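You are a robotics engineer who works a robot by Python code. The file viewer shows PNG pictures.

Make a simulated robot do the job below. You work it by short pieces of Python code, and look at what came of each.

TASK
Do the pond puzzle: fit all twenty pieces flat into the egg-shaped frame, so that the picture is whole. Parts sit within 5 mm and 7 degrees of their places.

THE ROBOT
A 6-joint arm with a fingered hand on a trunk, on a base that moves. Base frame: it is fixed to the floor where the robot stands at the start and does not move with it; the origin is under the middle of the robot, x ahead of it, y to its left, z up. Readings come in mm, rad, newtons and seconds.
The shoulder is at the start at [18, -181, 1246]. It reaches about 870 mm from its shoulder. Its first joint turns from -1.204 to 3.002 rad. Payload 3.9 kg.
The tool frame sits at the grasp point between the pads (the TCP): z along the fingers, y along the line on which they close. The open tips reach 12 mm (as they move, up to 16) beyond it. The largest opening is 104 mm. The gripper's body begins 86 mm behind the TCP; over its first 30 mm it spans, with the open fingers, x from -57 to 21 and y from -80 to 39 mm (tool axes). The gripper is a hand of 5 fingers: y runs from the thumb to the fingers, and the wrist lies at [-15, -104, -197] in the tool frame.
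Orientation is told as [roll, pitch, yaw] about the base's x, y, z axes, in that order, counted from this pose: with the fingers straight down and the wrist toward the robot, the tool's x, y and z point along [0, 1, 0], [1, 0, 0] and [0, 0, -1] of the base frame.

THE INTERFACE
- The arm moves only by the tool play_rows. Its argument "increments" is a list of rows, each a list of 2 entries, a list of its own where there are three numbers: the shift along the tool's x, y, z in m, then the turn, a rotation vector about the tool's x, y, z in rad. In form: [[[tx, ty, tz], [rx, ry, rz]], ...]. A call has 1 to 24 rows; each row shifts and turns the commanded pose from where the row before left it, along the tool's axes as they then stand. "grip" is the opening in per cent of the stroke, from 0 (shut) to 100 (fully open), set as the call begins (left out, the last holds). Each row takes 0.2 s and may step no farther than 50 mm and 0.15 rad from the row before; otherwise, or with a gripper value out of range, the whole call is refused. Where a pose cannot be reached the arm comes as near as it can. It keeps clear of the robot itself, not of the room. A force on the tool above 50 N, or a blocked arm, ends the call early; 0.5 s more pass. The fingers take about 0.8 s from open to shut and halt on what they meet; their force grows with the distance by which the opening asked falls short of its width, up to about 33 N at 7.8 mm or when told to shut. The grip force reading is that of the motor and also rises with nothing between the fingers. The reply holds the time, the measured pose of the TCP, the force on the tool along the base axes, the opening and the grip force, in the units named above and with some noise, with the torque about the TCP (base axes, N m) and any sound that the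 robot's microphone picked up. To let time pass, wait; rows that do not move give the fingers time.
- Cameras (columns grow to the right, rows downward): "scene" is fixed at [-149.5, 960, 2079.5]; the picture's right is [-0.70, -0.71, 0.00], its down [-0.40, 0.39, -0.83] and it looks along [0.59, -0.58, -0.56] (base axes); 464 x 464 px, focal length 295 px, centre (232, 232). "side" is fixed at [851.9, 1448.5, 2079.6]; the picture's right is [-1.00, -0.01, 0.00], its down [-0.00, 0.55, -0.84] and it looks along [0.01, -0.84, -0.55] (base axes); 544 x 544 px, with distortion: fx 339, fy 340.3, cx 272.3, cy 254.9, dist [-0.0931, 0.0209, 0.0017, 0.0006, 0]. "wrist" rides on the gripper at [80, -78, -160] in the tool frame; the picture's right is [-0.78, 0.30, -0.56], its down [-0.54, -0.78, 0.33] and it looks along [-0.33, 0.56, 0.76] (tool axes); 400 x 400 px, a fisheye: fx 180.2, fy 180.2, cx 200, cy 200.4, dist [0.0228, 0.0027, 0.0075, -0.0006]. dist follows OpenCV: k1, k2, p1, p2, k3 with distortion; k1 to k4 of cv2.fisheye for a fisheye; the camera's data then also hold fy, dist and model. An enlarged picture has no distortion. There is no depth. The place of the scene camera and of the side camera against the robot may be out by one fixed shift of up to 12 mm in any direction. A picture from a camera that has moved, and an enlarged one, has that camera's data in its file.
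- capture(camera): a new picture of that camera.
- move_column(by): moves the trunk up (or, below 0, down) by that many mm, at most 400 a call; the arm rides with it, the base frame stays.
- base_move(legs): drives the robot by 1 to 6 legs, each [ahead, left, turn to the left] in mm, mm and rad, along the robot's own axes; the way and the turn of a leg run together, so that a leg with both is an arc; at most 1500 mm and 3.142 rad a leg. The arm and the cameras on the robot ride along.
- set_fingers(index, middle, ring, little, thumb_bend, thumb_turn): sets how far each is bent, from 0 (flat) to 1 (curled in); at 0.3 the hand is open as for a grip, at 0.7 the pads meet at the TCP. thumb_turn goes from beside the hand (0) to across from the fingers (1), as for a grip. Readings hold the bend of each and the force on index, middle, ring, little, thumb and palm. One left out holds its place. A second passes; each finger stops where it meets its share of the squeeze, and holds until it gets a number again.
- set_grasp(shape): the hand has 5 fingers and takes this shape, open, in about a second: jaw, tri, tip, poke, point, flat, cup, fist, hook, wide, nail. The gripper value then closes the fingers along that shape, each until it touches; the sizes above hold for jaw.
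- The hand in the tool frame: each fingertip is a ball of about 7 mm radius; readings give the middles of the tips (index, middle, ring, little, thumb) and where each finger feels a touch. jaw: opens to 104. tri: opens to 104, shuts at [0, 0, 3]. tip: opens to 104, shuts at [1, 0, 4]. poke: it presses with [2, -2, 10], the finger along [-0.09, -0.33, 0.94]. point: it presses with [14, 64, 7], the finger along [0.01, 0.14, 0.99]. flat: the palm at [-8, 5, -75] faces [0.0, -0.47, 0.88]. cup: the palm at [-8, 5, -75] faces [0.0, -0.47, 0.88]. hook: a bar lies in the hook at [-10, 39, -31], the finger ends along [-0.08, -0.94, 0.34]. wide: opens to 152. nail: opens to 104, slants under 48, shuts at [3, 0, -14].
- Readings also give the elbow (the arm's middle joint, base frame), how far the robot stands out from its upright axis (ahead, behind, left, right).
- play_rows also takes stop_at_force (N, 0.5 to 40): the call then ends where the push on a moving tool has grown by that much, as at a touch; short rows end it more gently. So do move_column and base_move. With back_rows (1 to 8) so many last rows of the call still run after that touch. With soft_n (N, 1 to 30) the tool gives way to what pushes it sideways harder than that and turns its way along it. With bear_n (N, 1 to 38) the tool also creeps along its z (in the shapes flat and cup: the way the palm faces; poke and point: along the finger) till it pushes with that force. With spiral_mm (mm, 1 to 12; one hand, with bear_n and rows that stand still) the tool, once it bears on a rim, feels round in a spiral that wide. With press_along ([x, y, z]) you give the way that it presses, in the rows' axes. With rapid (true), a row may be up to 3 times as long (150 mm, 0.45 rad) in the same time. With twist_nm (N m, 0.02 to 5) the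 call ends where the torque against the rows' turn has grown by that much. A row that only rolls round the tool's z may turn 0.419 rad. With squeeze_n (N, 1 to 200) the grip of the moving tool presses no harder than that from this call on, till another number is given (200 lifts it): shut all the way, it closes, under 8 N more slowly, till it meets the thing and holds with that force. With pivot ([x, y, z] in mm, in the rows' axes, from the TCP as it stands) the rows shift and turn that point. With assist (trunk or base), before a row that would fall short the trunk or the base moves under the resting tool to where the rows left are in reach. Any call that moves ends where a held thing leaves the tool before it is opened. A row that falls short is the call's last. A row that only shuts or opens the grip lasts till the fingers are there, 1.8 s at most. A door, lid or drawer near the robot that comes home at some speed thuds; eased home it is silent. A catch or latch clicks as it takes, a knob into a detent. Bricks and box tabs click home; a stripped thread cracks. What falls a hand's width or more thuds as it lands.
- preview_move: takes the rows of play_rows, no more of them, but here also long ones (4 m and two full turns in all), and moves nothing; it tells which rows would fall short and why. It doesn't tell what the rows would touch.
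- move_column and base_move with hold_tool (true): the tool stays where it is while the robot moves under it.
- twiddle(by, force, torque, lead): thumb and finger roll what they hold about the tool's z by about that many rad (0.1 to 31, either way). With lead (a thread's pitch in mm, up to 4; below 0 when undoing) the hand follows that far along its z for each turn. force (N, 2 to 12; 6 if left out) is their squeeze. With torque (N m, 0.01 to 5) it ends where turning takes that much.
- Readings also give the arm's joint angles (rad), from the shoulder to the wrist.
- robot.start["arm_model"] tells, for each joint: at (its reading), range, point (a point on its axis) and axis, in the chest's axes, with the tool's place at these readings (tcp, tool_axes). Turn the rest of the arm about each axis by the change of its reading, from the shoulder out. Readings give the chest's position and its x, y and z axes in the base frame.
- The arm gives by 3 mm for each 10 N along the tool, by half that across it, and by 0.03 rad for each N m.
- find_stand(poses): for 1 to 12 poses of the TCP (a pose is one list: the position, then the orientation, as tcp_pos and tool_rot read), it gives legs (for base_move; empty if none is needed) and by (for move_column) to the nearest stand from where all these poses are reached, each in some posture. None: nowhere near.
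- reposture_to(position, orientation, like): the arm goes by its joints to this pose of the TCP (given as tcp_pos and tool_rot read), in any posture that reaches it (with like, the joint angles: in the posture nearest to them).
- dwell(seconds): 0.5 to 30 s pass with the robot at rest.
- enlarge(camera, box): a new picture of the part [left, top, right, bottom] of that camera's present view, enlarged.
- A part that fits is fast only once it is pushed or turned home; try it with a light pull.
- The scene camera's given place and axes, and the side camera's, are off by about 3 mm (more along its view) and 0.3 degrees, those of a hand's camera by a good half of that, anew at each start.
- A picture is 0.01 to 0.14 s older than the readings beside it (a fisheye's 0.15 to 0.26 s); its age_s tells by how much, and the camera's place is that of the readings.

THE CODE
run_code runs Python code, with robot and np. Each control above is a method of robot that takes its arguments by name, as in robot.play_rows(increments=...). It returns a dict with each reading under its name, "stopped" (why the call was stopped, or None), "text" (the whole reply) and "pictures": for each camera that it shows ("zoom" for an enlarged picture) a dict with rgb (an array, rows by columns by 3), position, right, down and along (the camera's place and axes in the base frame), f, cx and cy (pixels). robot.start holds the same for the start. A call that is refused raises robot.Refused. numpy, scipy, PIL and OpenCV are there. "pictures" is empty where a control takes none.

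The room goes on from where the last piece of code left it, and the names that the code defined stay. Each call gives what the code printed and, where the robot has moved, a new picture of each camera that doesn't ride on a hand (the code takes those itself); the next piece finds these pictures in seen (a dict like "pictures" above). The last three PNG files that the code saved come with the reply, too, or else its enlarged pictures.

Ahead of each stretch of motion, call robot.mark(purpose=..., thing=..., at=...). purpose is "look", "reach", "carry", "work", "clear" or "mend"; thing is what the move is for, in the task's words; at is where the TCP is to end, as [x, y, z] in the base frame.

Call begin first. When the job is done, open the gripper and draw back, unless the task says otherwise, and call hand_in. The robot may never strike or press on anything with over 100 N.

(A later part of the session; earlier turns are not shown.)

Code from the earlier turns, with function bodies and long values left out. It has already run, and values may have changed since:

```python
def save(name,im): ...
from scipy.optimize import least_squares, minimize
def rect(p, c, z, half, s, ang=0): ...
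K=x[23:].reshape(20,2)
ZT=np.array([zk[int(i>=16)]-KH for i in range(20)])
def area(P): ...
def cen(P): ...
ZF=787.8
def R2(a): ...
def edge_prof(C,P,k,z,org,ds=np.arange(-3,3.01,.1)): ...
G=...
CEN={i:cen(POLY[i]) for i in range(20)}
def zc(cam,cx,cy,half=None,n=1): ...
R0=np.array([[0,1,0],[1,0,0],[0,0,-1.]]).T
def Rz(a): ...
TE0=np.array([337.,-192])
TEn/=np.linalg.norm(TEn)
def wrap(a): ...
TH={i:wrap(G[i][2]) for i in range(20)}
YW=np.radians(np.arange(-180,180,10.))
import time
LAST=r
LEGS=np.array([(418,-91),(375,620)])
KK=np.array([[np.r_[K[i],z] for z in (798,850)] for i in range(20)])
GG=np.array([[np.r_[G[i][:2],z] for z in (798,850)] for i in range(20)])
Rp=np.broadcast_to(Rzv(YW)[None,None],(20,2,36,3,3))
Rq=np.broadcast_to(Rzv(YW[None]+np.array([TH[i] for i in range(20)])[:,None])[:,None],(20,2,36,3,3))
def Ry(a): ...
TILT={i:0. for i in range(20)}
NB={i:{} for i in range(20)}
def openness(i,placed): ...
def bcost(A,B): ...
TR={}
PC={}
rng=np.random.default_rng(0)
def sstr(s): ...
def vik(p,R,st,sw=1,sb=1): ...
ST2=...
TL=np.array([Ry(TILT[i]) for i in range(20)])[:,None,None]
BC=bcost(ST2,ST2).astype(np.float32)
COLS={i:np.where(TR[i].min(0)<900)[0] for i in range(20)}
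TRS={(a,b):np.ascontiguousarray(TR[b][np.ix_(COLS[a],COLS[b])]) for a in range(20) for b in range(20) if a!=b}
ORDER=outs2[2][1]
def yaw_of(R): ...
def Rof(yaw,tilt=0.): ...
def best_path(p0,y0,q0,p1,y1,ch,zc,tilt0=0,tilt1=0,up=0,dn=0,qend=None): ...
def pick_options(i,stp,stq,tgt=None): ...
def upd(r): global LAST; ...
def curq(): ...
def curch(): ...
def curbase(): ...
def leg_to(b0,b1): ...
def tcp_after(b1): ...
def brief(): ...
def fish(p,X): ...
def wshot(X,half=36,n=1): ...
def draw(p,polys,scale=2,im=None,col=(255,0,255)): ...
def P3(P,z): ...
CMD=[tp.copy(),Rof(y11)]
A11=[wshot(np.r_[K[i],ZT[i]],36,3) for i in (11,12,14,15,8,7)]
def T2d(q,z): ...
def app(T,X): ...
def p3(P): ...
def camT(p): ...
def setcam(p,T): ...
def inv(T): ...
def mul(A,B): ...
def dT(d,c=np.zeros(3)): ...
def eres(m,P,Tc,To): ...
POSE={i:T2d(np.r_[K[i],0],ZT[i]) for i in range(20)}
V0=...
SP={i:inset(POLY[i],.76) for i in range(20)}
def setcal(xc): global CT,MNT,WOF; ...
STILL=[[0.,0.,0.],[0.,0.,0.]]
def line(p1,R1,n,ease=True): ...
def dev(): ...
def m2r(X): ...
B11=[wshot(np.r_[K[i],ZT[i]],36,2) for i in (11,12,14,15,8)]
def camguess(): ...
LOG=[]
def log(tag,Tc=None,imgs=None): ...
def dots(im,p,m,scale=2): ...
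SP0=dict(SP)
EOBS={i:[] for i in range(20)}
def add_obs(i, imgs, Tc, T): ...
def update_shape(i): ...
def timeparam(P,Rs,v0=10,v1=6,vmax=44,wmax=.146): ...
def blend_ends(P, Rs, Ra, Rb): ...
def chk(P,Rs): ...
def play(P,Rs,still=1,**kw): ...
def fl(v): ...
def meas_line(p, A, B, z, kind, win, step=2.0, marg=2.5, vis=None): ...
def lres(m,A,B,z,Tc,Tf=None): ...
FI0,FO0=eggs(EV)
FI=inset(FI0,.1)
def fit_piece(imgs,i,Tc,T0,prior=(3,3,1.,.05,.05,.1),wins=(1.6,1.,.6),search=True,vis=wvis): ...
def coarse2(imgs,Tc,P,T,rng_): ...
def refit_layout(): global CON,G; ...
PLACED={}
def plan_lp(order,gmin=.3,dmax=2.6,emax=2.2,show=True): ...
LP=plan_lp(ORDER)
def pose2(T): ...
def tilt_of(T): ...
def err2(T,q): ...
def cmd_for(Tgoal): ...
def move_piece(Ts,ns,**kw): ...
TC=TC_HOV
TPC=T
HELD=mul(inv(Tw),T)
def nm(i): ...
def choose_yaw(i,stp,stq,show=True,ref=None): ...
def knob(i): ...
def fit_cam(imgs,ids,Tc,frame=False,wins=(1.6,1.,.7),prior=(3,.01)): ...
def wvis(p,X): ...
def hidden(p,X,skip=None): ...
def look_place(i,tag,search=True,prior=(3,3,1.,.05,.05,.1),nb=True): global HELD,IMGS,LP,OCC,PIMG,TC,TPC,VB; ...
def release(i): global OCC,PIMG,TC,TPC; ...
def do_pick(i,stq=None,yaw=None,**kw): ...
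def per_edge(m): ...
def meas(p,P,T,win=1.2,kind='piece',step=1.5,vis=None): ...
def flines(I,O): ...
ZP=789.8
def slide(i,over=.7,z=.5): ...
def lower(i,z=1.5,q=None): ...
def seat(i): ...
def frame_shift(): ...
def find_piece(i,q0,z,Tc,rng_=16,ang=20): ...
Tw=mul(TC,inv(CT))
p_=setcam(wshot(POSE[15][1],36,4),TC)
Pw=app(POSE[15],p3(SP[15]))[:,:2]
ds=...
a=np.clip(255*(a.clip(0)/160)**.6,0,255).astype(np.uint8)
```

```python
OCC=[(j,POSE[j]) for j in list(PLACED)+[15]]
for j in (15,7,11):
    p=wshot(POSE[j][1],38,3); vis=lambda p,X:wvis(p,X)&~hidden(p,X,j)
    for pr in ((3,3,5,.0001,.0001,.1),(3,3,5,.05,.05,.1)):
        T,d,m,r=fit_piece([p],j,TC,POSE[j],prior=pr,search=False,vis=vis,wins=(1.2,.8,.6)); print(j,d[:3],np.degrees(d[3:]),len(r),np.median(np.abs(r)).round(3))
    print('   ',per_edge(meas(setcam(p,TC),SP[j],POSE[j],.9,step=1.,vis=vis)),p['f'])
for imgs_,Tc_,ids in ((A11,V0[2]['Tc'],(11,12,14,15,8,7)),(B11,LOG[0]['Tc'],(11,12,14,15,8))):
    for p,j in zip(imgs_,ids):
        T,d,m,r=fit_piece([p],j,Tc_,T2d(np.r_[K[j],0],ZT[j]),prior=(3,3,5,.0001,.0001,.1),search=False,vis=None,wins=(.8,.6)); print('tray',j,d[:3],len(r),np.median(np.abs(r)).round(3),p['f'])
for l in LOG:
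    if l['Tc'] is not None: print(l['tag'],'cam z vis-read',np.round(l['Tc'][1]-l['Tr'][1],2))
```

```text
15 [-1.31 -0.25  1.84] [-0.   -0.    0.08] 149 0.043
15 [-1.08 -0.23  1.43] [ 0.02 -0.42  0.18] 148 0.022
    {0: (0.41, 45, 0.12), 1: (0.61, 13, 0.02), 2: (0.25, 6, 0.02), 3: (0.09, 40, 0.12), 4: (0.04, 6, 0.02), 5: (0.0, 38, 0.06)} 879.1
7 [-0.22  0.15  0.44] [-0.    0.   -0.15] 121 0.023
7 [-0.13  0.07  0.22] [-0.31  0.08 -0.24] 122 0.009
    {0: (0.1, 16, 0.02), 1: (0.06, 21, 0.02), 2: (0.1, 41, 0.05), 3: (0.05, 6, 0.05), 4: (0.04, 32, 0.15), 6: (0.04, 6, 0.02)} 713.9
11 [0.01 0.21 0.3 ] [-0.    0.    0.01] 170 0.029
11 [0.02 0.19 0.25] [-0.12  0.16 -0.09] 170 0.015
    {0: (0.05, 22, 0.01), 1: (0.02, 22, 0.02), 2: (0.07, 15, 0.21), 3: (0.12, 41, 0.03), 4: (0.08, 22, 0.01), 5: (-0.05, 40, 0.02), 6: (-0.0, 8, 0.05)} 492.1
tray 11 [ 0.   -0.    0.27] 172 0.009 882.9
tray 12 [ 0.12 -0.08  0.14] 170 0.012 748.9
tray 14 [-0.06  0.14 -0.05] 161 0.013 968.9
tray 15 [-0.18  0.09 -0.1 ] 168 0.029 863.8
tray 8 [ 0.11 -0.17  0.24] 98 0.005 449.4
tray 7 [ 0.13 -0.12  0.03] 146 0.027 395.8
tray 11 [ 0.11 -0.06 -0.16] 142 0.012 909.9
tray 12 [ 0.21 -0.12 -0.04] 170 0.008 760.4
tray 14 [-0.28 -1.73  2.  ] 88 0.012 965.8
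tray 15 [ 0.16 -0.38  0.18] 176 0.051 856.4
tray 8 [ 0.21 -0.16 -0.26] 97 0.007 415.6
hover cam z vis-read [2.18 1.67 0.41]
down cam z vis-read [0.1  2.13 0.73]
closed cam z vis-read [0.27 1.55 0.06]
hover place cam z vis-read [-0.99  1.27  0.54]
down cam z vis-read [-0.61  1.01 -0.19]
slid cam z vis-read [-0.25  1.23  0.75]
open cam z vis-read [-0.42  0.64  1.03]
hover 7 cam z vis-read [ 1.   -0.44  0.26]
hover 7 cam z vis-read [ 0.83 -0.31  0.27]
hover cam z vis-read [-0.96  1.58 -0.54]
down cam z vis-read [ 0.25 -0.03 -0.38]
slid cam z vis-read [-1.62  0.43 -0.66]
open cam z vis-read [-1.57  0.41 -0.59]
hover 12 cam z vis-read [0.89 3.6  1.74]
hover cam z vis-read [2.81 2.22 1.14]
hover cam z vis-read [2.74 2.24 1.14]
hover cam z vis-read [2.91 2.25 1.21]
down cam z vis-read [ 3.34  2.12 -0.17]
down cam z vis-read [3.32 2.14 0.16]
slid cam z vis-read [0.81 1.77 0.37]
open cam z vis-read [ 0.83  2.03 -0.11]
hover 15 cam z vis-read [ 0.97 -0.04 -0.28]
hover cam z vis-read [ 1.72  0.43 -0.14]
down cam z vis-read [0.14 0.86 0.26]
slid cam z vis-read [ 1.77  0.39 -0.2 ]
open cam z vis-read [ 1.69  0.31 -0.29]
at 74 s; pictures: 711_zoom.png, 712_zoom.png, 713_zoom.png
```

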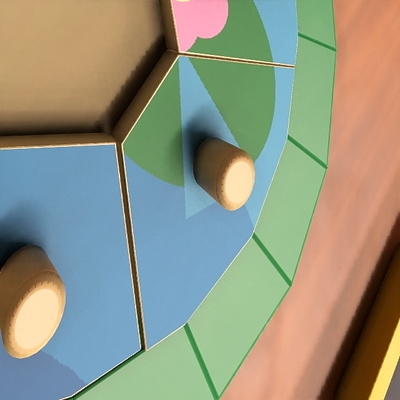

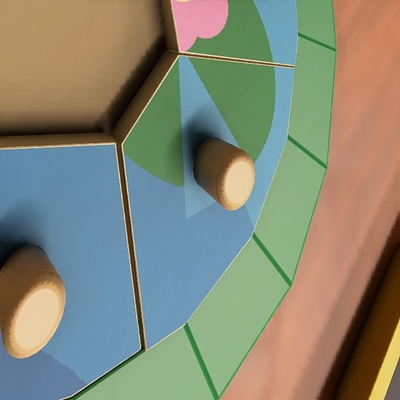

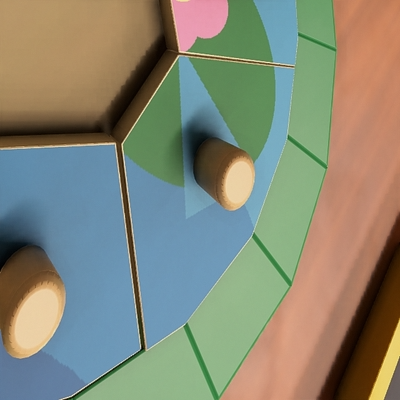

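```python
EOBS[15]=[]; p=wshot(POSE[15][1],38,3); POSE[15]=add_obs(15,[p],TC,POSE[15]); update_shape(15); EOBS[15]=[]; POSE[15]=add_obs(15,[p],TC,POSE[15]); update_shape(15); CEN[15]=cen(SP[15]); print(np.sqrt(area(SP[15])/area(SP0[15])))
for j in range(20): CEN[j]=cen(SP[j])
GOFF=np.array([.2,-1.,12.8]); SQ=6
def look_knob(i):
    # knob in the tool frame, from the piece alone (it lies still)
    global TC
    Tg=camguess(); p=wshot(POSE[i][1],38,2); TC,d,ob=fit_cam([p],[i],Tg,prior=(1.5,.002)); k=app(inv(mul(TC,inv(CT))),knob(i))
    return k,p,ob
def grasp(i,n=4,purpose='reach'):
    global HELD,TC
    for attempt in range(3):
        Tw=mul(TC,inv(CT)); Rg=Rof(yaw_of(CMD[1]@Ry(-TILT[i])),TILT[i]); dR=CMD[1].T@Rg
        want=knob(i)+[0,0,GOFF[2]-3.5]-(Tw[0]@dR)@np.r_[GOFF[:2],3.5]
        robot.mark(purpose=purpose,thing=nm(i),at=fl(CMD[0]+want-Tw[1]))
        r=play(*line(CMD[0]+want-Tw[1],Rg,n if attempt==0 else 1),still=1,stop_at_force=4)
        if r['stopped']: brief(); return False
        k,p,ob=look_knob(i); Tw=mul(TC,inv(CT)); ft=np.array(LAST['fingertips']); kk=app(inv(Tw),knob(i)+[0,0,GOFF[2]-3.5])
        print('   before closing: knob at pinch height',kk,'tips',ft[0],ft[4])
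        if abs(kk[0]-GOFF[0])<1.1 and abs(kk[1]-GOFF[1])<3 and abs(kk[2]-3.5)<2.: break
    upd(robot.play_rows(increments=[STILL],grip=0,squeeze_n=SQ)); brief(); print('tips',LAST['fingertips'][0],LAST['fingertips'][4],'touch',LAST.get('touch'))
    p=wshot(POSE[i][1],38,2); T,d,m,r=fit_piece([p],i,TC,POSE[i],prior=(3,3,1.,.05,.05,.1),search='rot'); HELD=mul(inv(Tw),T)
    print('   in hand: moved',d[:3],np.degrees(d[3:]),len(r),np.median(np.abs(r)).round(3),'knob at pinch height',app(HELD,np.r_[CEN[i],GOFF[2]-3.5]))
    p=setcam(p,TC); save('b.png',dots(draw(p,[app(T,p3(SP[i]))],2),p,m))
    return LAST['opening']>3 and len(r)>40
print(grasp(15,3,'mend'))
look_place(15,'regrasped',search=False)
```

```text
1.0073339657196787
   before closing: knob at pinch height [ 1.17 -1.31  2.7 ] tips [ 0.1 20.5  4.6] [ -0.2 -22.7   2.9]
t 76.3 tcp [530.8, 482.5, 801.8] rot [-0.002, -0.001, 0.611] F [-0.7, -0.5, 0.0] open 10.2 gf 6.2 ff [4.8, 0.1, 0.0, 0.0, 4.7, 0.0] base [-152.9, 205.2, 0.906] q [0.744, 0.18, 0.0, 0.63, -0.005, -0.737, 0.218]
tips [0.9, 8.7, 5.2] [-0.4, -14.3, 3.3] touch [[0.8, 4.3, 3.9], None, None, None, [1.7, -7.4, 1.7]]
   in hand: moved [-0.03 -0.68  0.43] [-0.62 -0.12 -0.9 ] 126 0.013 knob at pinch height [ 0.72 -1.68  2.27]
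True
[regrasped] cam fit [-1.06  1.6   0.8 ] [142, 253, 131] 0.045 | vis-cmd [ 0.17  3.36 -0.96] [ 0.9 -2.2 -3.4] F [-0.7, -0.5, 0.0] ff 4.8 4.7
   neighbours moved  7:[-0.09 -0.11 -0.04](140,0.04)
   slip [ 0.01 -0.   -0.05] [0.09 0.03 0.01] 127 5 0.013 | z 0.38 tilt [-0.22  0.36] vs drop [-4.18  7.96 -4.95] vs fin [-5.78  9.4  -4.95] gaps {7: 4.43, -1: 4.16}
at 76 s; pictures: scene, side, b.png, a.png
```

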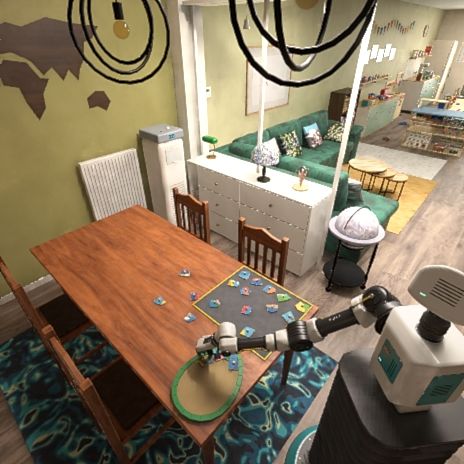

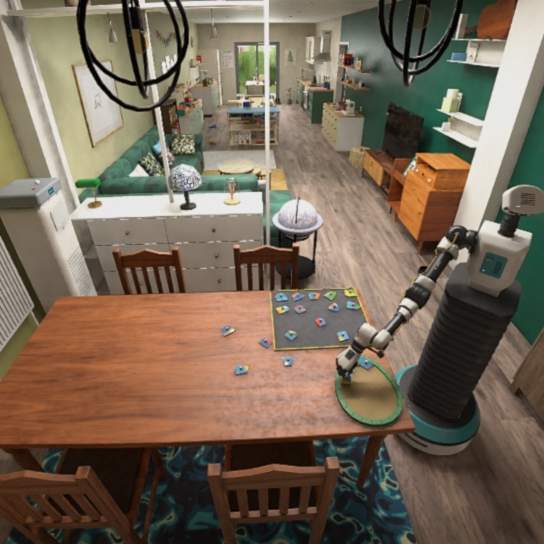

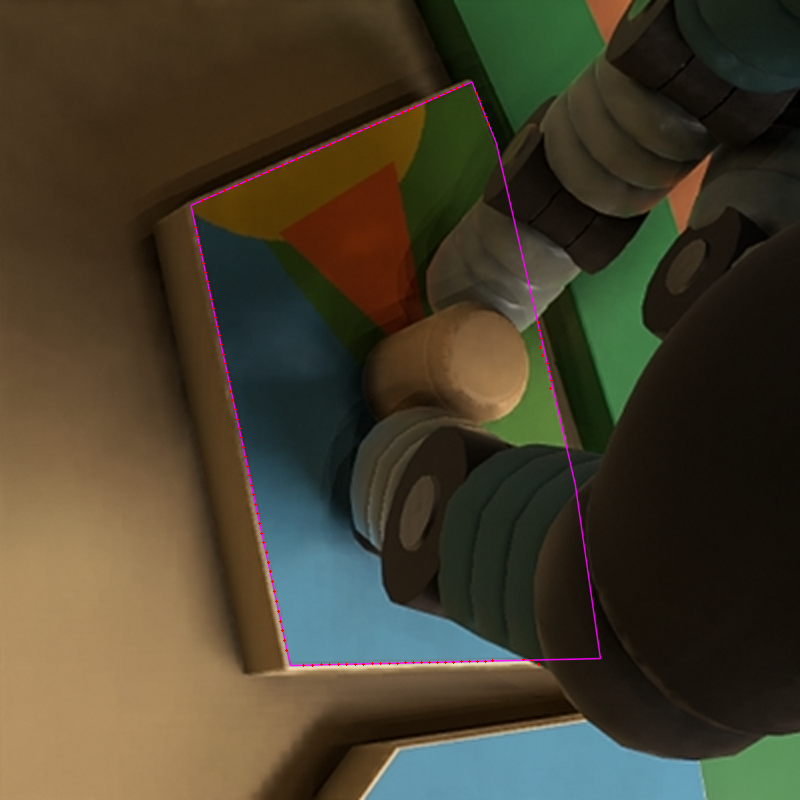

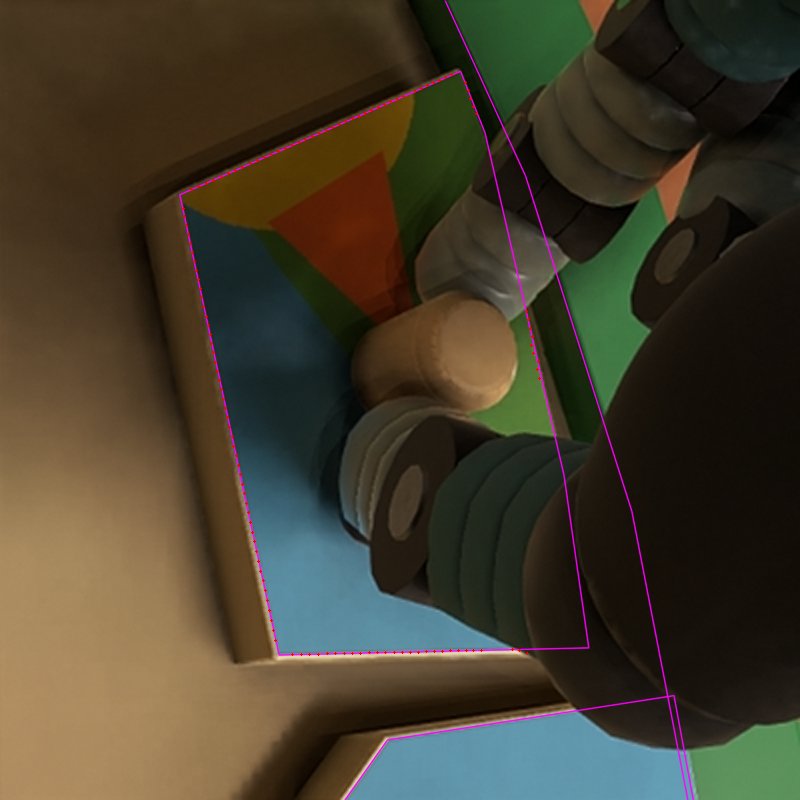

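```python
def held_ok(i):
    k=app(HELD,np.r_[CEN[i],GOFF[2]-3.5]); return LAST['opening']>3 and min(LAST['finger forces'][0],LAST['finger forces'][4])>1.5
def slide(i,over=.6,z=.7,purpose='carry'):
    q=LP[i]['fin'].copy(); d=q[:2]-pose2(TPC)[:2]; q[:2]+=d/np.linalg.norm(d)*over*min(1,np.linalg.norm(d)); z0=TPC[1][2]-ZP
    robot.mark(purpose=purpose,thing=nm(i),at=fl(cmd_for(T2d(q,ZP+z))[1]))
    r=move_piece([T2d(q,ZP+max(z,min(z0,2.))),T2d(q,ZP+z)],[1,1],stop_at_force=2.5); look_place(i,'slid',search=True); return r
robot.mark(purpose='mend',thing=nm(15),at=fl(cmd_for(T2d(LP[15]['fin'],ZP))[1]))
q0=pose2(TPC); q1=LP[15]['drop'].copy(); q0[2]=q1[2]+wrap(q0[2]-q1[2])
move_piece([T2d(q0*.8+q1*.2,ZP+2.5),T2d(q1,ZP+2.2)],[1,3],stop_at_force=2.5); look_place(15,'back',search=True)
if held_ok(15): slide(15,purpose='mend'); print(held_ok(15),app(HELD,np.r_[CEN[15],9.3]))
```

```text
[back] cam fit [0.31 1.49 1.73] [137, 240, 118] 0.04 | vis-cmd [ 1.13  2.64 -1.28] [-0.2  5.6 -5.6] F [0.1, -0.1, 0.4] ff 5.3 5.4
   neighbours moved  7:[ 0.02  0.03 -0.  ](161,0.07)
   slip [ 0.3   0.02 -0.02] [-1.15  1.57  1.66] 122 5 0.01 | z 1.88 tilt [2.   1.25] vs drop [ 1.21 -0.72  1.53] vs fin [-0.39  0.75  1.53] gaps {7: 1.46, -1: 0.1}
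[slid] cam fit [-2.27  0.6  -0.51] [137, 238, 119] 0.036 | vis-cmd [ 0.56  3.21 -0.58] [-0.4  2.4 -2.3] F [0.0, 0.3, -1.2] ff 5.4 5.4
   neighbours moved  7:[-0.05  0.15 -0.02](156,0.05)
   slip [ 0.1   0.06 -0.15] [-0.16 -0.2  -0.04] 120 5 0.011 | z 1.25 tilt [-0.39  0.16] vs drop [ 1.41 -1.43  0.15] vs fin [-0.18  0.18  0.15] gaps {7: 1.27, -1: 0.45}
True [ 0.53 -1.01  2.49]
at 79 s; pictures: scene, side, a.png
```

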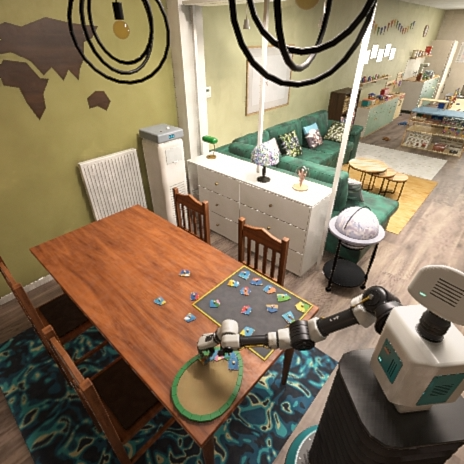

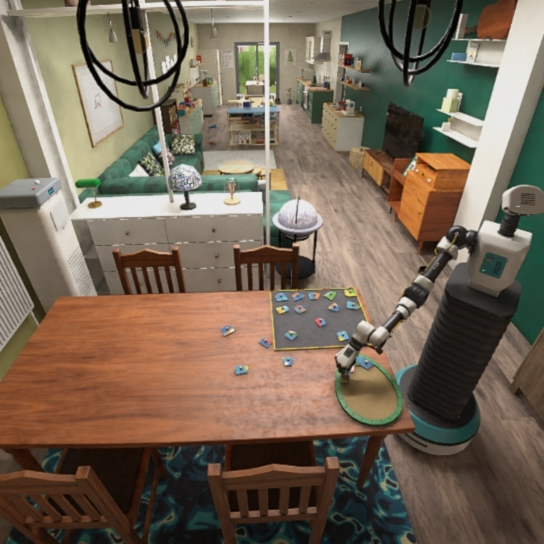

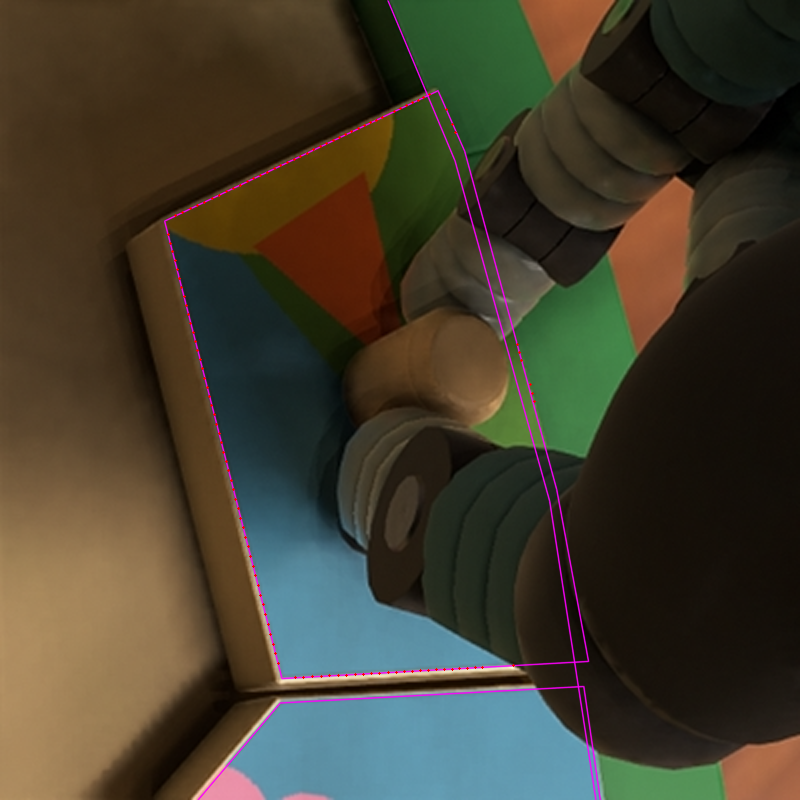

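```python
release(15)
t0=time.time(); refit_layout(); LP=plan_lp(ORDER); print(time.time()-t0)
t0=time.time(); LP=plan_lp(ORDER,gmin=.15); print(time.time()-t0)
def tables(ST2):
    MP=np.zeros((20,len(ST2),36),np.float32); MQ=MP.copy()
    for k,st in enumerate(ST2):
        MP[:,k]=vik(np.broadcast_to(KK[:,:,None],(20,2,36,3)),Rp@TL,tuple(st),1)[1].min((1,3))
        MQ[:,k]=vik(np.broadcast_to(GG[:,:,None],(20,2,36,3)),Rq@TL,tuple(st),1)[1].min((1,3))
    return MP,MQ
ST2=np.vstack([ST2,np.r_[curbase(),55]]); MP,MQ=tables(ST2); print(MP.max((1,2)))
for i in (16,19):
    for k in np.argsort(-MP[i].max(1))[:4]:
        y=MP[i,k].argmax(); print(i,sstr(ST2[k]),np.degrees(YW[y]),*vik(KK[i,0],Rp[i,0,y]@Ry(TILT[i]),tuple(ST2[k]),1))
```

```text
[open] cam fit [-2.29  1.06 -1.09] [157, 287, 159] 0.037 | vis-cmd [ 0.34  3.56 -1.14] [-0.6  3.  -2.1] F [0.5, 0.3, 0.3] ff 0.0 0.0
   neighbours moved  7:[0.09 0.05 0.15](122,0.09)
   slip [-0.16 -0.08 -0.77] [-0.13  0.18 -1.61] 116 5 0.034 | z -0.08 tilt [-0.17  0.32] vs drop [ 1.01 -1.21 -1.45] vs fin [-0.58  0.44 -1.45] gaps {7: 0.79, -1: 0.26}
placed 15 vs nominal [-1.01  0.22 -1.93] {7: 0.76, -1: 0.37}
gaps [1.17 0.31] 0.145
gaps [     1.06 -18600.22] 0.146
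clearances {4: 2.0, 3: 2.0, 9: 1.55, 0: 1.72, 1: 1.6, 17: 1.72, 16: 2.0, 14: 1.28, 5: 2.0, 2: 0.87, 6: 1.29, 8: 0.83, 10: 1.96, 18: 1.9, 13: 1.1, 19: 0.57} slack 0.0
6.736233472824097
clearances {4: 2.0, 3: 2.0, 9: 1.6, 0: 1.61, 1: 1.6, 17: 1.6, 16: 2.0, 14: 1.26, 5: 2.0, 2: 0.91, 6: 1.54, 8: 0.99, 10: 2.0, 18: 2.0, 13: 1.3, 19: 0.7} slack 0.0
0.0273282527923584
[0.85 0.89 0.88 0.89 0.88 0.86 0.89 0.89 0.9  0.91 0.9  0.9  0.88 0.9  0.87 0.9  0.21 0.82 0.87 0.29]
16 ( 110  120  74 -270) -70.0 [ 0.95  1.06  0.    0.46 -0.2  -0.98  2.17] [0.42 0.21 2.11 0.25 9.  ]
16 ( 116   80  80 -280) -70.0 [ 0.75  1.18  0.    0.55 -0.02 -1.06  2.24] [0.52 0.18 2.16 0.16 9.  ]
16 ( 112   80  74 -270) -50.0 [ 0.56  1.19  0.    0.76  0.28 -0.86  1.99] [0.72 0.21 2.12 0.16 9.  ]
16 ( 114  100  80 -230) -70.0 [ 0.68  1.14  0.    0.44 -0.04 -0.94  2.32] [0.41 0.13 2.07 0.52 9.  ]
19 (  99  300  74 -270) 0.0 [ 1.07  1.1   0.    0.68  0.3  -1.29  0.48] [0.64 0.29 2.23 0.48 9.  ]
19 ( 105  250  80 -230) 0.0 [ 0.87  1.15  0.    0.66  0.4  -1.21  0.61] [0.63 0.23 2.18 0.76 9.  ]
19 ( 106  280  80 -270) -20.0 [ 1.09  1.13  0.    0.57  0.1  -1.37  0.84] [0.54 0.23 2.28 0.56 9.  ]
19 ( 102  300  80 -230) -20.0 [ 0.87  1.16  0.    0.6   0.26 -1.3   0.91] [0.57 0.2  2.2  0.79 9.  ]
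at 80 s; pictures: scene, side, a.png
```

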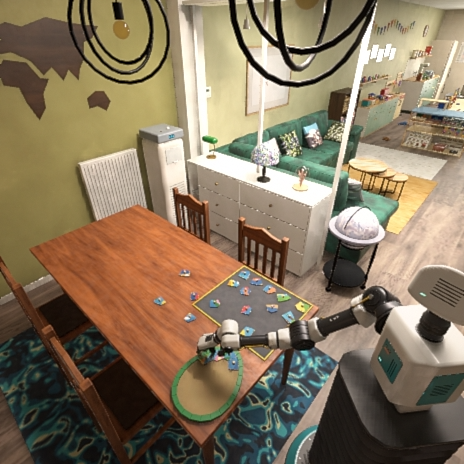

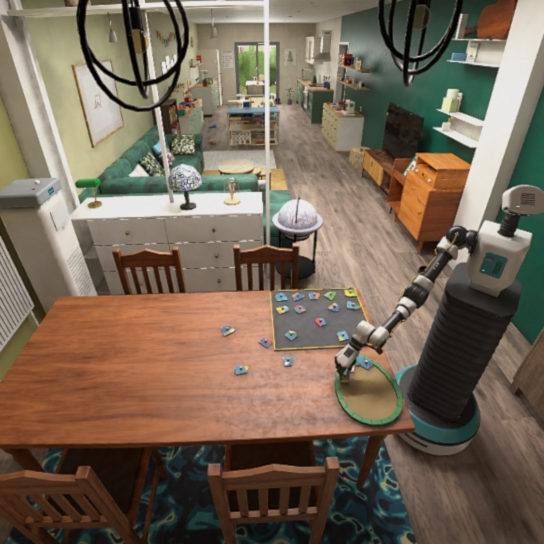

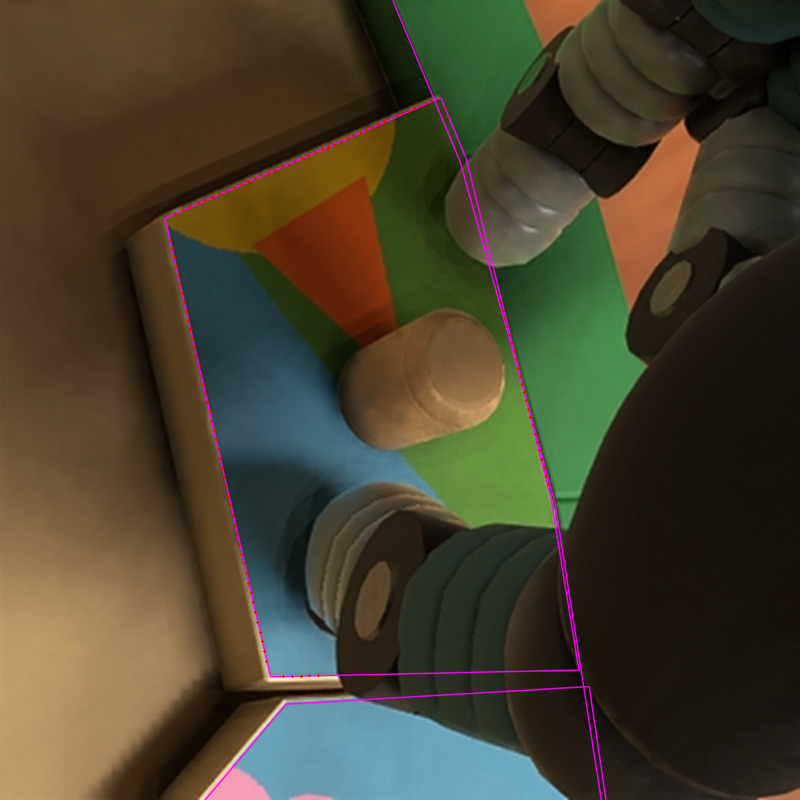

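```python
def build_tr(thr=.19):
    global BC,COLS,TRS
    BC=bcost(ST2,ST2).astype(np.float32)
    for i in range(20):
        if i in PLACED: continue
        m=np.minimum(MP[i][:,None,:]+(.05 if i==16 else 0),MQ[i][None,:,:]-.03).max(2)
        PC[i]=np.where(m>thr,BC+4*np.clip(.32-m,0,None),1e3).astype(np.float32)
        A=np.where(PC[i].min(1)<900)[0]
        TR[i]=np.stack([(BC[k,A][:,None]+PC[i][A]).min(0) for k in range(len(ST2))])
    todo=[i for i in range(20) if i not in PLACED]
    COLS={i:np.where(TR[i].min(0)<900)[0] for i in todo}
    TRS={(a,b):np.ascontiguousarray(TR[b][np.ix_(COLS[a],COLS[b])]) for a in todo for b in todo if a!=b}
build_tr()
def basecost(o):
    v=TR[o[0]][-1][COLS[o[0]]]
    for a,b in zip(o,o[1:]): v=(v[:,None]+TRS[a,b]).min(0)
    return float(v.min())
def total2(o,bound=1e9):
    bc=basecost(o); s=set(PLACED); f=0
    for i in o:
        pl=[j for j in NB[i] if j in s]; s.add(i)
        if not pl: f+=2
        if i==16: f+=1.5*max(0,len(pl)-1)
    if bc+f+2>bound: return 1e9,0,0
    lp=plan_lp(o,gmin=.25,show=False); fc=sum(7*max(0,1.7-lp[i]['c'])**2 for i in o)
    return bc+f+fc,bc,fc
o=[i for i in ORDER if i not in PLACED]; c=total2(o)[0]; print(total2(o)); best=(c,list(o)); t0=time.time(); T=200; n_=0
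while time.time()-t0<T:
    n=list(o); a=rng.integers(len(n)); ln=rng.choice([1,1,1,2,3]); seg=n[a:a+ln]; del n[a:a+ln]; b=rng.integers(len(n)+1); n[b:b]=seg
    if n==o: continue
    lim=c-np.log(rng.random())*(1.0*(1-(time.time()-t0)/T)+.03); cn=total2(n,lim)[0]; n_+=1
    if cn<lim:
        o,c=n,cn
        if c<best[0]: best=(c,list(o))
print(n_,best,total2(best[1])); _=plan_lp(best[1],gmin=.25)
def stands_for(o):
    v=TR[o[0]][-1]; bp=[np.full(len(ST2),len(ST2)-1)]
    for b in o[1:]:
        M=v[:,None]+TR[b]; bp.append(M.argmin(0)); v=M.min(0)
    k=v.argmin(); out=[]
    for n in range(len(o)-1,-1,-1):
        pk=bp[n][k]; a=(BC[pk]+PC[o[n]][:,k]).argmin(); m=np.minimum(MP[o[n],a],MQ[o[n],k]); out.append((o[n],a,k,m.max(),np.degrees(YW[m.argmax()]))); k=pk
    return out[::-1]
def show_plan(o):
    prev=len(ST2)-1; s=set(PLACED)
    for i,a,b,m,y in stands_for(o):
        print(i,sstr(ST2[a]) if a!=prev else '         =          ',sstr(ST2[b]) if a!=b else '         =          ',round(float(m),2),round(y),round(np.degrees(TH[i])),round(float(openness(i,s)),2)); prev=b; s.add(i)
show_plan(best[1])
```

```text
(np.float64(53.20076965709639), 31.491304397583008, np.float64(21.70946525951338))
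6391 (np.float64(44.38822355458029), [13, 19, 17, 4, 3, 9, 8, 10, 0, 18, 16, 1, 2, 14, 5, 6]) (np.float64(44.38822355458029), 32.54900360107422, np.float64(11.83921995350607))
clearances {13: 1.53, 19: 1.51, 17: 1.7, 4: 2.0, 3: 2.0, 9: 1.6, 8: 2.0, 10: 1.6, 0: 1.75, 18: 1.76, 16: 1.9, 1: 1.2, 2: 2.0, 14: 1.21, 5: 1.12, 6: 0.81} slack 0.0
13 ( -28  250  65   55)          =           0.5 -20 93 0.55
19 ( 102  300  80 -230) (  96  400  80   55) 0.2 -20 -119 0.53
17          =           (-107  500  35   55) 0.27 -60 165 0.62
4          =                    =           0.28 -110 172 0.38
3 ( -41  400  35   55)          =           0.34 -120 -130 0.46
9          =           (-151  300  65   55) 0.3 160 -168 0.38
8          =                    =           0.24 -120 -115 0.61
10          =                    =           0.46 -70 -161 0.2
0 (  98  150  65   55) ( 111  150  80   55) 0.39 -100 -102 0.4
18          =                    =           0.4 90 56 0.57
16 ( 110  120  74 -270) (-186  100  80   55) 0.17 -60 54 0.6
1 ( -22   50  50   55) (-151  200  50   55) 0.28 60 23 0.0
2          =           (-145  200  65   55) 0.29 -10 0 0.52
14          =                    =           0.51 130 -106 0.0
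5 (  47    0  65   55) (  60    0  80   55) 0.29 50 -37 0.0
6          =                    =           0.22 150 -41 0.0
at 80 s; pictures: none, as the robot has not moved
```

```python
from functools import lru_cache
@lru_cache(None)
def fitcost(o):
    lp=plan_lp(list(o),gmin=.25,show=False); return sum(3*max(0,1.7-lp[i]['c'])**2+14*max(0,1.2-lp[i]['c'])**2 for i in o)
def total2(o,bound=1e9):
    bc=basecost(o); s=set(PLACED); f=0
    for i in o:
        pl=[j for j in NB[i] if j in s]; s.add(i)
        if not pl: f+=2
        if i==16: f+=1.5*max(0,len(pl)-1)+(3 if openness(16,s-{16})<.3 else 0)
    if bc+f+2>bound: return 1e9,0,0
    fc=fitcost(tuple(o)); return bc+f+fc,bc,fc
res_=[]
for o in (best[1],[4,3,9,13,19,0,17,1,16,14,8,10,18,2,5,6],[13,17,19,4,8,10,18,16,3,6,5,1,2,14,9,0]):
    c=total2(o)[0]; bst=(c,list(o)); t0=time.time(); T=90
    while time.time()-t0<T:
        n=list(o); a=rng.integers(len(n)); ln=rng.choice([1,1,1,2,3]); seg=n[a:a+ln]; del n[a:a+ln]; b=rng.integers(len(n)+1); n[b:b]=seg
        if n==o: continue
        lim=c-np.log(rng.random())*(.6*(1-(time.time()-t0)/T)+.03); cn=total2(n,lim)[0]
        if cn<lim:
            o,c=n,cn
            if c<bst[0]: bst=(c,list(o))
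    res_.append(bst); print(bst,total2(bst[1])); _=plan_lp(bst[1],gmin=.25); show_plan(bst[1])
```

```text
(np.float64(38.9511152281364), [4, 3, 17, 13, 8, 9, 0, 19, 16, 14, 10, 1, 18, 5, 2, 6]) (np.float64(38.9511152281364), 30.029048919677734, np.float64(8.922066308458664))
clearances {4: 2.0, 3: 1.87, 17: 1.67, 13: 1.45, 8: 2.0, 9: 1.42, 0: 1.72, 19: 1.2, 16: 1.91, 14: 1.25, 10: 1.6, 1: 1.2, 18: 1.6, 5: 1.2, 2: 1.19, 6: 0.79} slack 0.0
4          =           ( -97  300  50   55) 0.24 160 172 0.66
3          =           (  89  300  65   55) 0.36 -120 -130 0.46
17          =                    =           0.28 -10 165 0.62
13          =           (-136   50  65   55) 0.37 -60 93 0.55
8          =                    =           0.27 110 -115 0.61
9          =           (  95  200  65   55) 0.22 -60 -168 0.38
0          =           ( 102  300  80   55) 0.22 -90 -102 0.4
19 ( 102  300  80 -230) ( 125  200  93  -60) 0.2 -20 -119 0.0
16 ( 112   80  74 -270) (-129  150  80   55) 0.16 -50 54 0.6
14          =                    =           0.44 160 -106 0.74
10          =                    =           0.38 -90 -161 0.2
1 ( 101  100  65   55) ( 114  100  80   55) 0.32 140 23 0.0
18          =                    =           0.4 90 56 0.57
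5 ( 101  100  65   55) ( -16   50  65   55) 0.25 90 -37 0.0
2          =           (  41  100  65   55) 0.33 130 0 0.0
6          =           (-139  100  65   55) 0.37 110 -41 0.0
(np.float64(40.05770286437421), [4, 3, 13, 9, 0, 17, 1, 19, 16, 8, 10, 2, 14, 18, 5, 6]) (np.float64(40.05770286437421), 30.721860885620117, np.float64(9.335841978754093))
clearances {4: 2.0, 3: 1.6, 13: 1.54, 9: 1.6, 0: 1.72, 17: 1.67, 1: 1.6, 19: 1.32, 16: 2.0, 8: 1.2, 10: 1.6, 2: 1.6, 14: 1.02, 18: 1.85, 5: 1.07, 6: 0.8} slack 0.0
4          =           ( -97  300  50   55) 0.24 160 172 0.66
3          =           ( -37  300  50   55) 0.38 -120 -130 0.46
13          =                    =           0.38 0 93 0.55
9 (-211  200  50   55) (  98  150  65   55) 0.32 -70 -168 0.38
0          =           ( 111  150  80   55) 0.39 -100 -102 0.4
17          =                    =           0.38 -10 165 0.62
1 ( 101  100  65   55) ( 114  100  80   55) 0.32 140 23 0.44
19 ( 102  300  80 -230) ( 125  200  93  -60) 0.2 -20 -119 0.0
16 ( 110  120  74 -270) (-186  100  80   55) 0.17 -60 54 0.55
8 (-123   50  80   55)          =           0.32 -180 -115 0.0
10          =           ( -16   50  65   55) 0.38 -60 -161 0.2
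2          =           (  57   50  80   55) 0.33 130 0 0.52
14          =                    =           0.38 -170 -106 0.0
18          =           (  47    0  65   55) 0.3 50 56 0.57
5          =           (  60    0  80   55) 0.29 50 -37 0.0
6          =                    =           0.22 150 -41 0.0
(np.float64(37.591949721695315), [4, 13, 19, 17, 8, 16, 10, 1, 18, 6, 5, 3, 14, 2, 9, 0]) (np.float64(37.591949721695315), 32.418556213378906, np.float64(5.173393508316405))
clearances {4: 2.0, 13: 1.59, 19: 1.2, 17: 1.69, 8: 2.0, 16: 2.0, 10: 1.6, 1: 1.65, 18: 2.0, 6: 1.2, 5: 1.13, 3: 1.42, 14: 2.0, 2: 1.3, 9: 1.63, 0: 1.02} slack 0.0
4          =           ( -25  200  65   55) 0.31 150 172 0.66
13          =                    =           0.6 -10 93 0.55
19 ( 102  300  80 -230) (  96  400  80   55) 0.2 -20 -119 0.0
17          =           (-123   50  80   55) 0.27 -60 165 0.62
8          =                    =           0.32 -180 -115 0.61
16 ( 112   80  74 -270) (-129  150  80   55) 0.16 -50 54 0.6
10          =                    =           0.38 -90 -161 0.2
1 (  47    0  65   55) (  57   50  80   55) 0.36 110 23 0.54
18          =           (  60    0  80   55) 0.3 50 56 0.57
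6          =           (  47    0  65   55) 0.28 150 -41 0.03
5          =           ( -79  100  65   55) 0.33 60 -37 0.19
3          =           ( -85  200  65   55) 0.32 160 -130 0.46
14          =           ( -91  200  50   55) 0.31 160 -106 0.63
2          =           (-151  200  50   55) 0.2 40 0 0.0
9          =           (  98  150  65   55) 0.23 -70 -168 0.0
0          =           (  95  200  65   55) 0.33 -100 -102 0.0
at 80 s; pictures: none, as the robot has not moved
```

```python
ORDER=[11,7,12,15]+res_[2][1]
_lp=plan_lp
def plan_lp(order,gmin=.25,dmax=3.,emax=2.2,show=True): return _lp(order,gmin,dmax,emax,show)
def table_clear(b):
    cs=np.array([(85,80),(85,-80),(-138,80),(-138,-80)])@R2(b[2]).T+b[:2]
    return TE0@TEn-(cs@TEn).max()-82,np.linalg.norm(LEGS-b[:2],axis=1).min()-284-22
def along(b0,leg,t):
    th=leg[2]*t; d=np.array(leg[:2])*t
    if abs(th)>1e-5: d=np.array([[np.sin(th),-(1-np.cos(th))],[1-np.cos(th),np.sin(th)]])/th@d
    return np.r_[b0[:2]+R2(b0[2])@d,b0[2]+th]
def drive(b1,purpose,thing,minclr=12):
    b0=curbase(); b1=np.array(b1[:3],float); leg=leg_to(b0,b1); B=[along(b0,leg,t) for t in np.linspace(0,1,15)]; cl=np.array([table_clear(b) for b in B]); tc=np.array([tcp_after(b) for b in B])
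    print('drive',np.round(leg,2),'clear table/legs',cl.min(0).round(),'tcp y range',tc[:,1].min().round(),tc[:,1].max().round(),'z',tc[0,2].round())
    if cl[:,0].min()<min(minclr,cl[0,0]-1) or cl[:,1].min()<10 or tc[:,1].min()<-260 or tc[:,1].max()>830 or tc[0,2]<835: print('NOT DRIVEN'); return False
    robot.mark(purpose=purpose,thing=thing,at=fl(tc[-1])); r=upd(robot.base_move(legs=[leg])); b=curbase()
    D=(Rz(b[2]-b0[2]),np.r_[b[:2]-R2(b[2]-b0[2])@b0[:2],0]); CMD[1],CMD[0]=mul(D,(CMD[1],CMD[0]))
    print('landed',b,'off',(b-b1)*[1,1,57.3],'clear',np.round(table_clear(b)),'dev',dev()); 
    if 'sound' in r['text'] or r['stopped']: print(r['text'])
    return not r['stopped']
def lift(purpose,thing,dz=50,n=4):
    robot.mark(purpose=purpose,thing=thing,at=fl(CMD[0]+[0,0,dz])); return play(*line(CMD[0]+[0,0,dz],CMD[1],n),still=0)
def fit_cam2(imgs,ids,Tg,Tr):
    # camera pose from the spacing of the pieces and the readings; each piece may have its own edge bias
    c=Tg[1]+Tg[0][:,2]*200; T0=(Tg[0],Tg[1]+[0,0,.5*(Tr[1][2]+.25-Tg[1][2])+.1]); sh=coarse2(imgs[:1],T0,SP[ids[0]],POSE[ids[0]],7.)[0]; Tc=(T0[0],T0[1]-sh); d0=np.r_[-sh,0,0,0,np.zeros(len(ids))]
    for win in (1.6,1.,.7):
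        ob=[(meas(setcam(p,Tc),SP[i],POSE[i],win,vis=wvis),SP[i],POSE[i]) for i,p in zip(ids,imgs)]
        f=lambda d:np.concatenate([(eres(m,P,mul(dT(d[:6],c),T0),T)-d[6+n])/(.15*np.sqrt(len(m['k'])/5)) for n,(m,P,T) in enumerate(ob) if m is not None]+[d[:3]/[3,3,.55],d[3:6]/.003,d[6:]/.1])
        s=least_squares(f,d0,loss='soft_l1',f_scale=1,x_scale=[1,1,1,.005,.005,.005]+[1]*len(ids)); d0=s.x; Tc=mul(dT(d0[:6],c),T0)
    return Tc,d0,[o for o in ob if o[0] is not None]
def look_pick(i,tag,refine=True):
    global TC,PIMG
    Tg=camguess(); w=setcam({},Tg); ids=[i]
    for j in sorted(range(20),key=lambda j:np.linalg.norm(POSE[j][1]-POSE[i][1])):
        if j!=i and j not in PLACED and len(ids)<6 and np.linalg.norm(POSE[j][1]-POSE[i][1])<260:
            X=app(POSE[j],p3(SP[j]))
            if wvis(w,X).mean()>.6 and np.hypot(*(fish(w,X)-200).T).max()<165: ids.append(j)
    imgs=[wshot(POSE[j][1],38,2 if j==i else 1) for j in ids]; PIMG=imgs[0]
    TC,d,ob=fit_cam2(imgs,ids,Tg,camT(PIMG)); log(tag,TC,imgs); Tw=mul(TC,inv(CT))
    if refine:
        for _ in range(2): EOBS[i]=[]; POSE[i]=add_obs(i,imgs[:1],TC,POSE[i]); update_shape(i)
        CEN[i]=cen(SP[i])
    m=meas(setcam(PIMG,TC),SP[i],POSE[i],.6,step=1.,vis=wvis)
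    print(f'[{tag}] ids',ids,'cam fit',d[:3],'bias',d[6:],'vis-cmd',Tw[1]-CMD[0],'knob in tool',app(inv(Tw),knob(i)),'shape change',np.abs(SP[i]-SP0[i]).max().round(2),'scale',np.sqrt(area(SP[i])/area(SP0[i])).round(4))
    p=setcam(PIMG,TC); save('a.png',dots(draw(p,[app(POSE[i],p3(SP[i]))],2),p,m))
def plan_reach(i,yaw,zc=855,up=.12,dn=.2,h=24,tilt0=0):
    R=Rof(yaw,TILT[i]); tg=m2r(knob(i)+[0,0,h+GOFF[2]-3.5])-R@np.r_[GOFF[:2],3.5]-[0,.8,-.5]
    b=best_path(CMD[0],yaw_of(CMD[1]@Ry(-tilt0)),curq(),tg,yaw,curch(),max(zc,CMD[0][2]),up=up,dn=dn,tilt0=tilt0,tilt1=TILT[i])
    P,Rs=timeparam(b['P'],blend_ends(b['P'],b['Rs'],CMD[1],R),v0=12,v1=7)
    txt=chk(P,Rs).split('\n')[0]; print('reach',i,'yaw',round(np.degrees(yaw)),'margin',b['mc'][:4],'turn',round(np.degrees(b['dy'])),b['bulge'],b['skew'],'rows',len(P),'q',b['Q'][-1],txt)
    return P,Rs,(b['m']>.05 and txt.startswith('every'))
NS=(-25,200,np.radians(65),55)
y,m,qp,qq=choose_yaw(4,curch(),NS); print(np.degrees(y),qp,qq)
P,Rs,ok=plan_reach(4,y)
```

```text
yaws [(150, 0.25), (155, 0.26), (160, 0.21), (165, 0.16), (170, 0.11)]
155.0 [-0.09  1.09  0.    0.64  1.61 -1.72 -2.74] [ 0.71  0.03  0.    0.6  -0.62 -1.42  1.81]
reach 4 yaw 155 margin [0.34 0.36 0.6  1.8 ] turn 117 0 0 rows 20 q [-0.32  1.2   0.    0.82  1.85 -1.66 -2.67] every row is in reach
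at 80 s; pictures: scene, side
```

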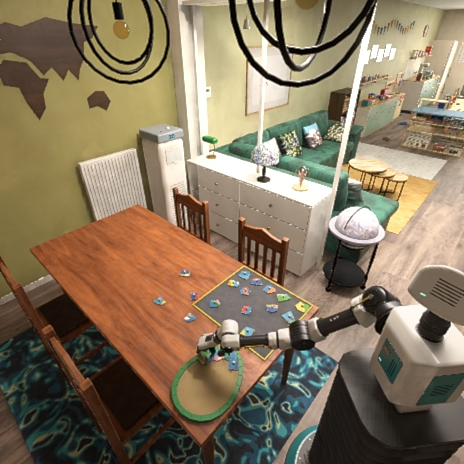

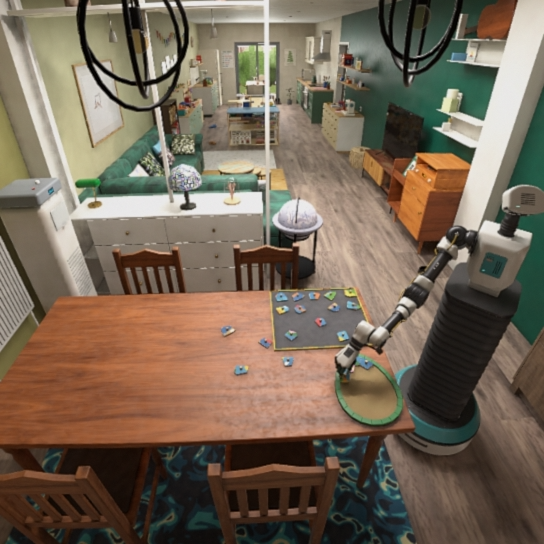

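```python
print(do_pick(4,yaw=y))
for s_ in [(-25,200,65),(-30,230,60),(-20,240,62),(-10,230,65),(-40,260,55),(0,260,60),(-20,220,60)]:
    st=(s_[0],s_[1],np.radians(s_[2]),55); yq=yaw_of(mul(T2d(G[4],ZP),inv(HELD))[0])
    m4=vik(np.r_[G[4][:2],802],Rof(yq),st)[1].min(); yw,mp,mq,_,_=pick_options(13,st,st); print(s_,round(np.degrees(yq)),m4.round(2),np.minimum(mp,mq).max().round(2))
```

```text
reach 4 yaw 155 margin [0.34 0.36 0.6  1.8 ] turn 117 0 0 rows 20 q [-0.32  1.2   0.    0.82  1.85 -1.66 -2.67] every row is in reach
[hover 4] ids [4, 3, 8] cam fit [ 1.65 -1.15 -0.33] bias [-0.07 -0.02  0.04] vis-cmd [ 1.24 -0.42  0.76] knob in tool [-2.52  1.7  38.65] shape change 0.71 scale 0.9962
   before closing: knob at pinch height [ 1.89 -4.29  4.69] tips [-0.1 21.2  4.6] [  0.1 -22.2   3.7]
   before closing: knob at pinch height [-0.12 -0.73  2.07] tips [-0.1 21.2  4.6] [  0.1 -22.2   3.7]
t 88.2 tcp [400.8, -123.0, 799.0] rot [0.002, -0.006, 2.708] F [1.4, -0.2, 1.3] open 5.3 gf 5.6 ff [5.7, 0.1, 0.0, 0.1, 4.9, 0.1] base [-152.9, 205.2, 0.906] q [-0.154, 1.108, 0.0, 0.71, 1.67, -1.702, -2.705]
tips [0.6, 11.2, 5.1] [-0.2, -13.8, 3.3] touch [[1.8, 7.2, 6.8], None, None, None, [0.7, -7.2, 3.9]]
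   in hand: moved [-0.55  0.75 -0.92] [ 0.46 -0.08 -0.07] 144 0.009 knob at pinch height [-0.49  0.07  2.99]
True
(-25, 200, 65) -32 0.36 0.61
(-30, 230, 60) -32 0.23 0.58
(-20, 240, 62) -32 0.07 0.59
(-10, 230, 65) -32 0.06 0.54
(-40, 260, 55) -32 0.15 0.45
(0, 260, 60) -32 -0.17 0.53
(-20, 220, 60) -32 0.23 0.57
at 88 s; pictures: scene, side, c.png, b.png
```

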